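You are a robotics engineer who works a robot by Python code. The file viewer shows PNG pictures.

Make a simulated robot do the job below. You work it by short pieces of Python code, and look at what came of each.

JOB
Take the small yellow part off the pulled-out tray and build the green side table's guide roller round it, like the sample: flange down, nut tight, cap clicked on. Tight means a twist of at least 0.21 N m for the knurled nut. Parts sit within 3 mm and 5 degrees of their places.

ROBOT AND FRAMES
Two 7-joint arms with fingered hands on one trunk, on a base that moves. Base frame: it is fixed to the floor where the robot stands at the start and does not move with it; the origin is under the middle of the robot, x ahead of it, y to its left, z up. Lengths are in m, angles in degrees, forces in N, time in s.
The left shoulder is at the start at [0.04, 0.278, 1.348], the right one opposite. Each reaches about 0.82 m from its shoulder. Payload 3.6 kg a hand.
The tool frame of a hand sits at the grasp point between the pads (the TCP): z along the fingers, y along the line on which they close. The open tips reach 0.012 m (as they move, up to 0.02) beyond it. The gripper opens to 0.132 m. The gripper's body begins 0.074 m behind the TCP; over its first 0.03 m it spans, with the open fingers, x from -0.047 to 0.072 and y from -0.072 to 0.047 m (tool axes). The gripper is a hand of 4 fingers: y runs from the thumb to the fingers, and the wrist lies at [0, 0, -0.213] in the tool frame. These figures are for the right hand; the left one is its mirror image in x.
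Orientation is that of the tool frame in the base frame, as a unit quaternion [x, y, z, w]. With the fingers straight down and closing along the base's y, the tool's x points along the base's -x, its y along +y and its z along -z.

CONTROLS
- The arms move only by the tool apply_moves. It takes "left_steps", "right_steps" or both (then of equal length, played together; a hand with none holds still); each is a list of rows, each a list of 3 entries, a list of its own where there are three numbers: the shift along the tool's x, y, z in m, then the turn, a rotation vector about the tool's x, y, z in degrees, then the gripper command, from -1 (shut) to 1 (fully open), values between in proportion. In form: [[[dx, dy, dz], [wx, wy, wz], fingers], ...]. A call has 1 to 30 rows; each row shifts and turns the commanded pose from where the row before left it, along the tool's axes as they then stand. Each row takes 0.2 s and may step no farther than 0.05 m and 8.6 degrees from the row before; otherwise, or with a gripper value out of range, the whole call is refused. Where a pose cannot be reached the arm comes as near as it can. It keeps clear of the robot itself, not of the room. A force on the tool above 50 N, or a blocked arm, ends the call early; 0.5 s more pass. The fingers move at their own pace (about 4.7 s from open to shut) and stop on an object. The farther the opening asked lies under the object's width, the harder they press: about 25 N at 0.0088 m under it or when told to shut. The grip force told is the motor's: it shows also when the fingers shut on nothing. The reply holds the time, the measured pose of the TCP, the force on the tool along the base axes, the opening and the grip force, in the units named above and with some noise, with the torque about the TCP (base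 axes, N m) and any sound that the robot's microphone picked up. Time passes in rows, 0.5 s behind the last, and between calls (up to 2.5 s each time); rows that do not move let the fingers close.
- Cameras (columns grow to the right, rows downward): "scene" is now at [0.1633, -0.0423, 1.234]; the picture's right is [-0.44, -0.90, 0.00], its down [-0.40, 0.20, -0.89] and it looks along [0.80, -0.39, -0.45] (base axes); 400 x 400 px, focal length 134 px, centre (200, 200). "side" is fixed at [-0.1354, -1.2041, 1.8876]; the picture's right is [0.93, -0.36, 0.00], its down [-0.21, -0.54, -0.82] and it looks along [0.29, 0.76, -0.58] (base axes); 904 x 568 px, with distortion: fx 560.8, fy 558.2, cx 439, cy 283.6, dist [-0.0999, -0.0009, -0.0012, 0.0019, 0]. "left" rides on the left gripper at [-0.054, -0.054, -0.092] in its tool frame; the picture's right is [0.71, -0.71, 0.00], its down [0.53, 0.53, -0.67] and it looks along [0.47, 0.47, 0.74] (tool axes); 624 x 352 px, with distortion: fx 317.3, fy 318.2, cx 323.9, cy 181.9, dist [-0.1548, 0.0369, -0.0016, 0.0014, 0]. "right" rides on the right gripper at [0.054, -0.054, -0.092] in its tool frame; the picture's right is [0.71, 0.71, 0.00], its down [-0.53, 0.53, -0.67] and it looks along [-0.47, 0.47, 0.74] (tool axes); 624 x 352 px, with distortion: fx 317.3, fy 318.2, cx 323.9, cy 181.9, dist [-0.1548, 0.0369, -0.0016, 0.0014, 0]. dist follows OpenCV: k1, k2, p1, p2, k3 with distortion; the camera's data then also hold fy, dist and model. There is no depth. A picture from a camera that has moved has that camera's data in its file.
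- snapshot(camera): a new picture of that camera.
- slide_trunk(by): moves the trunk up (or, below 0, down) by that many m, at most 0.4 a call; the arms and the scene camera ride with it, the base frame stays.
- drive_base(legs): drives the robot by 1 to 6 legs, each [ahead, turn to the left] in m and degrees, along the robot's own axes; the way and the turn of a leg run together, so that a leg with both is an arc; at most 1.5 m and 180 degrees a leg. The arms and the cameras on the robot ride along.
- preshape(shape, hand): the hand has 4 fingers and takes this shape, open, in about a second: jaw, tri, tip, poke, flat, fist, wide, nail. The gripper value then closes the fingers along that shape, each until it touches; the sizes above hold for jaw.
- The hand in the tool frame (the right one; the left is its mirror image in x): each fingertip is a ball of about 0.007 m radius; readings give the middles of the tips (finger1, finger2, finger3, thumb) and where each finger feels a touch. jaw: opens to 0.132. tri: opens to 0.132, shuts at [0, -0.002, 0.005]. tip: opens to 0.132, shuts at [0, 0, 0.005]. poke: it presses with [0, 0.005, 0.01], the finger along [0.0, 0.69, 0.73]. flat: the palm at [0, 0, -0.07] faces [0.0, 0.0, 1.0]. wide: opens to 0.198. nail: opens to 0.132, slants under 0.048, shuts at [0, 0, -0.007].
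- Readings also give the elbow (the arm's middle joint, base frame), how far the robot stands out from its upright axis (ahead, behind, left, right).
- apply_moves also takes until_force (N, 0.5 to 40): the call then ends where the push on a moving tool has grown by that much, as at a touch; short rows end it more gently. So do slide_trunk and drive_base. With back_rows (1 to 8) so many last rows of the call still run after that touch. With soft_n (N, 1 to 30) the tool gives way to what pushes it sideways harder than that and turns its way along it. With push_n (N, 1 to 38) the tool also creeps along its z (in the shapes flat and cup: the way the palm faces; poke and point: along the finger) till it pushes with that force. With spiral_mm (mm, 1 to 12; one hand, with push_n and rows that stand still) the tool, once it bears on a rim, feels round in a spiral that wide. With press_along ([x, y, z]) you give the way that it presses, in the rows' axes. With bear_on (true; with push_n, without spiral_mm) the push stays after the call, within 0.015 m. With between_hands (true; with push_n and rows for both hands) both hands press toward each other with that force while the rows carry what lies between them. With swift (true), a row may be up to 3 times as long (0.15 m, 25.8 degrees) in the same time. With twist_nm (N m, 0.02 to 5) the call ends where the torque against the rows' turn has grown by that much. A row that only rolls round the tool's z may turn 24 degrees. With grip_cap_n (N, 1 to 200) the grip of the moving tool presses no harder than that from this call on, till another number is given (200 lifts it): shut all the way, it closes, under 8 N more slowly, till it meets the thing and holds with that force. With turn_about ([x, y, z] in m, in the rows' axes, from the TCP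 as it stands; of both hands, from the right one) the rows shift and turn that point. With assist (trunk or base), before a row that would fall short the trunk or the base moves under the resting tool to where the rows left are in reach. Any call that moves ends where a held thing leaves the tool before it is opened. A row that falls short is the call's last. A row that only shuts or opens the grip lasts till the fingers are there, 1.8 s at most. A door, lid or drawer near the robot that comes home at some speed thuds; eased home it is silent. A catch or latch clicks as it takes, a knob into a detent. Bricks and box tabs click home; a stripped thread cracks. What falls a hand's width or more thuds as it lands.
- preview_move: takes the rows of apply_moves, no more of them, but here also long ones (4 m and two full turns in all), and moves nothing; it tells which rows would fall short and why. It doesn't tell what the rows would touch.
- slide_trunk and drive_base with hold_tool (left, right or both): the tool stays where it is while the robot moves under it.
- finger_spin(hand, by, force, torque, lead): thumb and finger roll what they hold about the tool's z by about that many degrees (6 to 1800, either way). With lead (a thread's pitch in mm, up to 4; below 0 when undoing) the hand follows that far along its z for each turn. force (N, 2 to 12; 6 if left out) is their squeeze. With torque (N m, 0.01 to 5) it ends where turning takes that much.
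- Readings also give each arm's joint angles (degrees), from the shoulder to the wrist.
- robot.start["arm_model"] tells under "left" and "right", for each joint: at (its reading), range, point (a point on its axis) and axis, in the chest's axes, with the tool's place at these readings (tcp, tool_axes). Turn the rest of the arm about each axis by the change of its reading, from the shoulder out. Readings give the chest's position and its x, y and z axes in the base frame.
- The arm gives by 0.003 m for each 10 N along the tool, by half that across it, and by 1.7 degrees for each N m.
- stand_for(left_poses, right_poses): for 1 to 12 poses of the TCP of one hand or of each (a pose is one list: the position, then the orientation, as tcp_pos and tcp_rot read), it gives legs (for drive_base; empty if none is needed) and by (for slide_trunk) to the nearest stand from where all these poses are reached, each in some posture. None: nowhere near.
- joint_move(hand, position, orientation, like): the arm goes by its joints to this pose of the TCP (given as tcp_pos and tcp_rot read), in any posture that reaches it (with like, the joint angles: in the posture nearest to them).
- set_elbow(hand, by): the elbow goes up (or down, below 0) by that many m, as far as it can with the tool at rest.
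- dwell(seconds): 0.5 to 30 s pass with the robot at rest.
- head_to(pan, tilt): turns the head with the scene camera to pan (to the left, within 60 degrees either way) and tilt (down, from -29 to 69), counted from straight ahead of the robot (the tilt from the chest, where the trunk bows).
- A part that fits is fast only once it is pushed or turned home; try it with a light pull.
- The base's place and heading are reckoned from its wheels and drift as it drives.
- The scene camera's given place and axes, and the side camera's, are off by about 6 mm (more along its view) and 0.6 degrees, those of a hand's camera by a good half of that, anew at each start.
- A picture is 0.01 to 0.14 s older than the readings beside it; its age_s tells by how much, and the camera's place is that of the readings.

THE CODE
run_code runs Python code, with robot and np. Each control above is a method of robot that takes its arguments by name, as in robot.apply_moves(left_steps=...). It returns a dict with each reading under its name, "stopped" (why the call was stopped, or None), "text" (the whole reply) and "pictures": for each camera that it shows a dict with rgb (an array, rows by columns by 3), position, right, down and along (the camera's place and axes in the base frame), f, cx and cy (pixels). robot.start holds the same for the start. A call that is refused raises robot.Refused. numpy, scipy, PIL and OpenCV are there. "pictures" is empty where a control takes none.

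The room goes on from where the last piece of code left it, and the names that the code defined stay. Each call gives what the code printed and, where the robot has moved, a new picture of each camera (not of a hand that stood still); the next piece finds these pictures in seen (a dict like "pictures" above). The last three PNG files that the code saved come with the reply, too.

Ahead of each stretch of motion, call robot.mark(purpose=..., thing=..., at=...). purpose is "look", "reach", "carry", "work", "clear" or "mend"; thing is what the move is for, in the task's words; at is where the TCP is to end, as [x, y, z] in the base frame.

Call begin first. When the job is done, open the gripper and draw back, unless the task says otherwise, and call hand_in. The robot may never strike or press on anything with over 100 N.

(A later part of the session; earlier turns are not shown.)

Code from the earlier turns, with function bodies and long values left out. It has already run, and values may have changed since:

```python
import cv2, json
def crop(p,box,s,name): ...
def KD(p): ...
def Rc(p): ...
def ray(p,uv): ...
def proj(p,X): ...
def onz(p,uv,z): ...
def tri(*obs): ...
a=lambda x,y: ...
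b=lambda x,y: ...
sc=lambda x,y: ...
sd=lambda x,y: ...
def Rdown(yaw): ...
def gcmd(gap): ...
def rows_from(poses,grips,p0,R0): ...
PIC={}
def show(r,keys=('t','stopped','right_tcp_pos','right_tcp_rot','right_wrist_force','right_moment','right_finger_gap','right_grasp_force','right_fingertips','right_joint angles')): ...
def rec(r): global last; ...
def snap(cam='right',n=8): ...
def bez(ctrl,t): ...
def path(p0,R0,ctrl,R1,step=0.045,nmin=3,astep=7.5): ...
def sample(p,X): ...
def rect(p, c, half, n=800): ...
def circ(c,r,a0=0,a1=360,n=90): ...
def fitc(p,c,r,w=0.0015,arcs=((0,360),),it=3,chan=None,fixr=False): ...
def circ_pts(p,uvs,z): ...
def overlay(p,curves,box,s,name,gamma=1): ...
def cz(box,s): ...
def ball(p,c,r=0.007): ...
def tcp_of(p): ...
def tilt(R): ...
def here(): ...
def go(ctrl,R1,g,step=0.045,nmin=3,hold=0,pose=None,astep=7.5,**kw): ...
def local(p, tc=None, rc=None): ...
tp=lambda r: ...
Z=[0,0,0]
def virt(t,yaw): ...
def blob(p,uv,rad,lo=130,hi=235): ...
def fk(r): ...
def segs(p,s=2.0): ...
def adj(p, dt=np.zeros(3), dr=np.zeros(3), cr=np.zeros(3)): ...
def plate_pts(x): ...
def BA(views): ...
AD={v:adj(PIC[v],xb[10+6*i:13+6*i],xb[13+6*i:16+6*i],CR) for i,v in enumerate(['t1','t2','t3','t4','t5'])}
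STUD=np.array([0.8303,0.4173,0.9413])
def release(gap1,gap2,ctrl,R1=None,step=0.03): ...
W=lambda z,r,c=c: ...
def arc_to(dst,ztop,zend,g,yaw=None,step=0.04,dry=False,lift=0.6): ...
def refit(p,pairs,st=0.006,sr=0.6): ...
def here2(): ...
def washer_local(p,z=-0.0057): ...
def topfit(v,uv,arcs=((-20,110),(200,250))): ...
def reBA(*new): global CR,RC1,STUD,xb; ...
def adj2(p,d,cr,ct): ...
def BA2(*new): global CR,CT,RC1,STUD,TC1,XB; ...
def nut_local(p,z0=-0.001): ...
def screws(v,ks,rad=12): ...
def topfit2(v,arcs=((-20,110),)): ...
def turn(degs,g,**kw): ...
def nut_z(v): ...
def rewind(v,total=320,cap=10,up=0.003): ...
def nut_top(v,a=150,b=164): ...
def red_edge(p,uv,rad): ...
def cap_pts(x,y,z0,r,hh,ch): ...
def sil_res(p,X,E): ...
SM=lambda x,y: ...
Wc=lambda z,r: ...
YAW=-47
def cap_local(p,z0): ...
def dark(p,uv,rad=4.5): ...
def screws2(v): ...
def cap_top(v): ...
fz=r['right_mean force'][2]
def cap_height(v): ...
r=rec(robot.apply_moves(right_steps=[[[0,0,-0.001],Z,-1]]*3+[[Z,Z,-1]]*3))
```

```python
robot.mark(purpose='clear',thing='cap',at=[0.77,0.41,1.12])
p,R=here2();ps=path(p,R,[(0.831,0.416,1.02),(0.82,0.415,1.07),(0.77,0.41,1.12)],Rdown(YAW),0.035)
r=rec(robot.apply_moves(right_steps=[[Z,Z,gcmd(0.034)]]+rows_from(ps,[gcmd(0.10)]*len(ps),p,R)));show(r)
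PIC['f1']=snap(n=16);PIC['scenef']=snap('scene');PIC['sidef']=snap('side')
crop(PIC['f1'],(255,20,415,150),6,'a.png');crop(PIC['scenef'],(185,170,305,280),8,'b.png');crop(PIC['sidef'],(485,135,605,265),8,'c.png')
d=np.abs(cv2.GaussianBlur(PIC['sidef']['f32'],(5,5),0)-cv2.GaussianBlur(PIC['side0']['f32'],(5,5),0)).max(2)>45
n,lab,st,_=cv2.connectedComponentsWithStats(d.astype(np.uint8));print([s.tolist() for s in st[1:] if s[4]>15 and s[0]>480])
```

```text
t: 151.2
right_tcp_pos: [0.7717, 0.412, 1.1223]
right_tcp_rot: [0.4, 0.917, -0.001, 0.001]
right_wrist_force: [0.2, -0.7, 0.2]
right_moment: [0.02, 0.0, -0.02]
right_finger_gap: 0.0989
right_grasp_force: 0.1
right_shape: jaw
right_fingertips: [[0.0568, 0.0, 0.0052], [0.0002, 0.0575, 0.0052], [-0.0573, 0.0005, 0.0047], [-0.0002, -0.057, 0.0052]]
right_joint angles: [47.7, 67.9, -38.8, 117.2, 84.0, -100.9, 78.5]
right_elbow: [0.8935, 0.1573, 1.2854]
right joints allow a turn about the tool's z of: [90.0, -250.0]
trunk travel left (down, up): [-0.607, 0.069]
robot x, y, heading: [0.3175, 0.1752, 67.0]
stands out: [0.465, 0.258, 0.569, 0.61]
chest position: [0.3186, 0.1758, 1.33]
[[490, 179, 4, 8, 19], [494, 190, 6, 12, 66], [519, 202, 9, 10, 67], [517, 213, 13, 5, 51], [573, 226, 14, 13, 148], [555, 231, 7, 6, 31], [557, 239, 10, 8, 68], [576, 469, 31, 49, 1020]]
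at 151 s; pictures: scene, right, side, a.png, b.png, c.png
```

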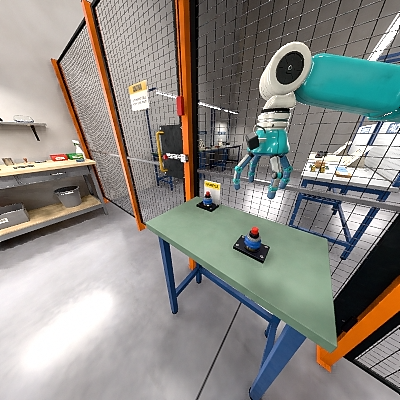

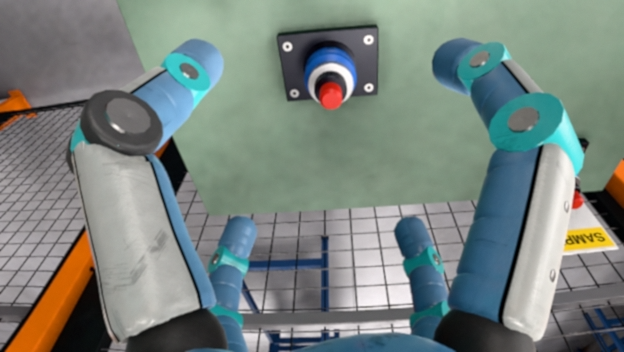

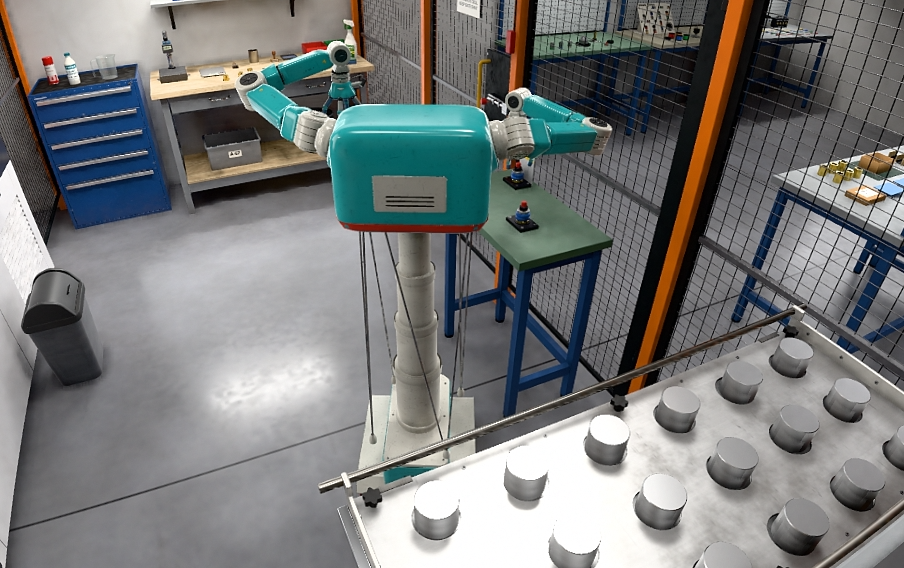

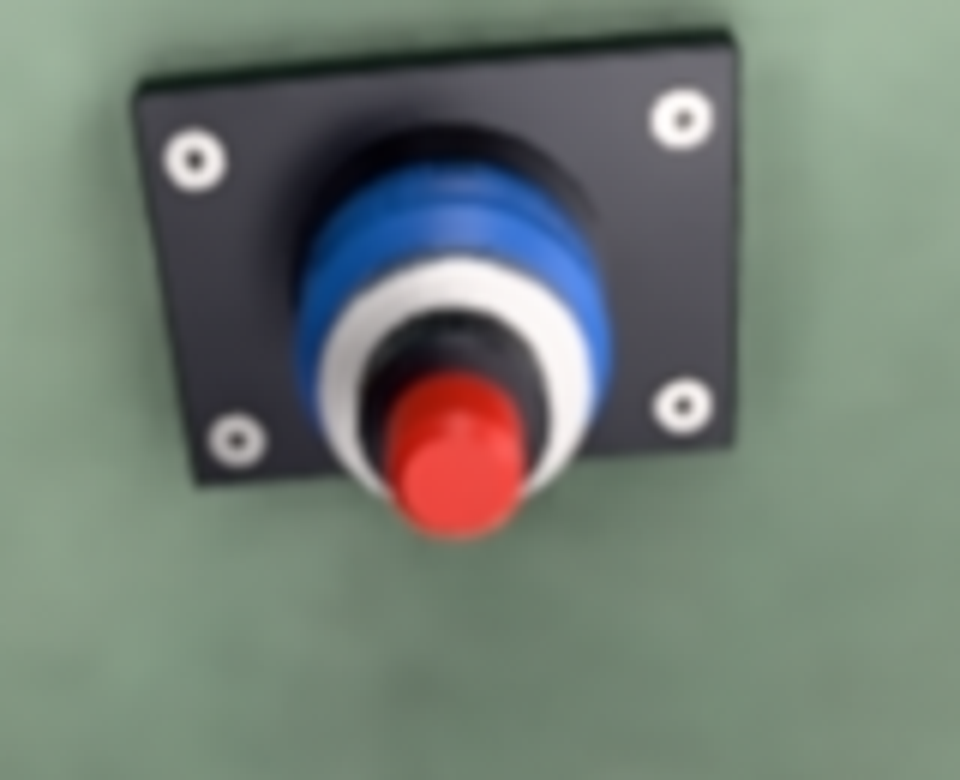

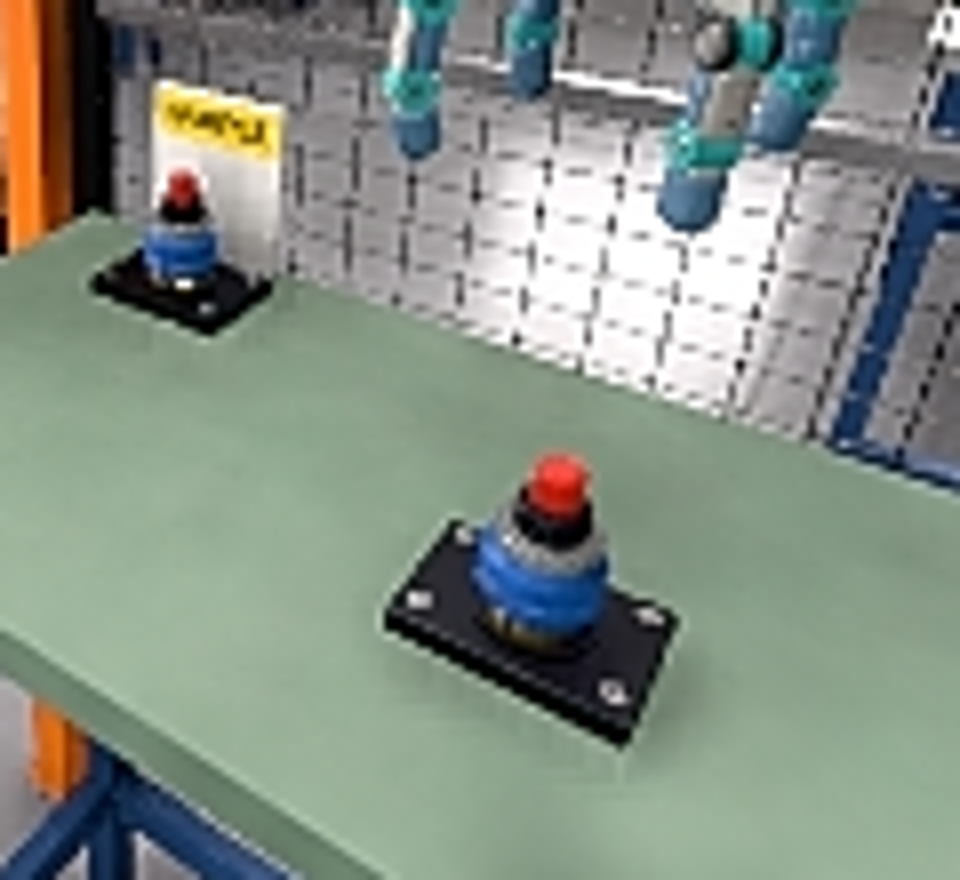

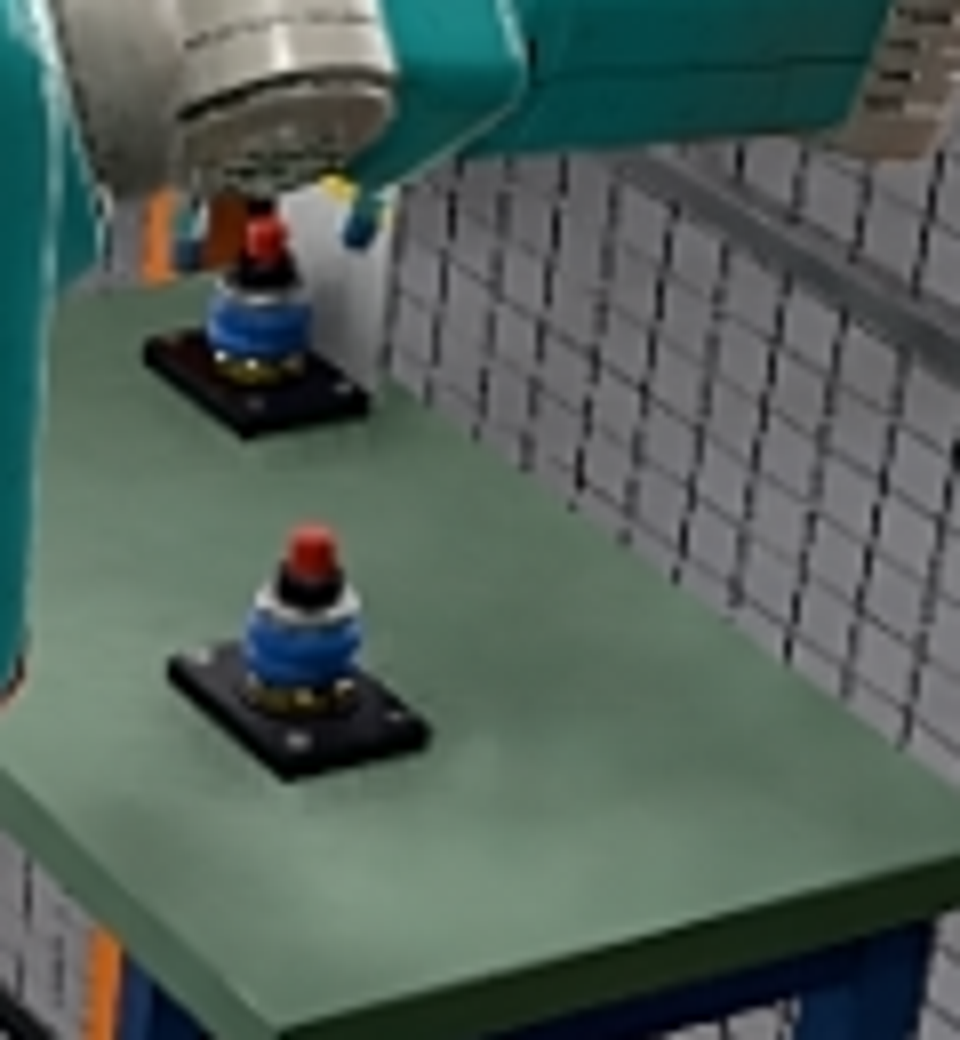

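Request:
hand_in()

```text
Handed in.
```

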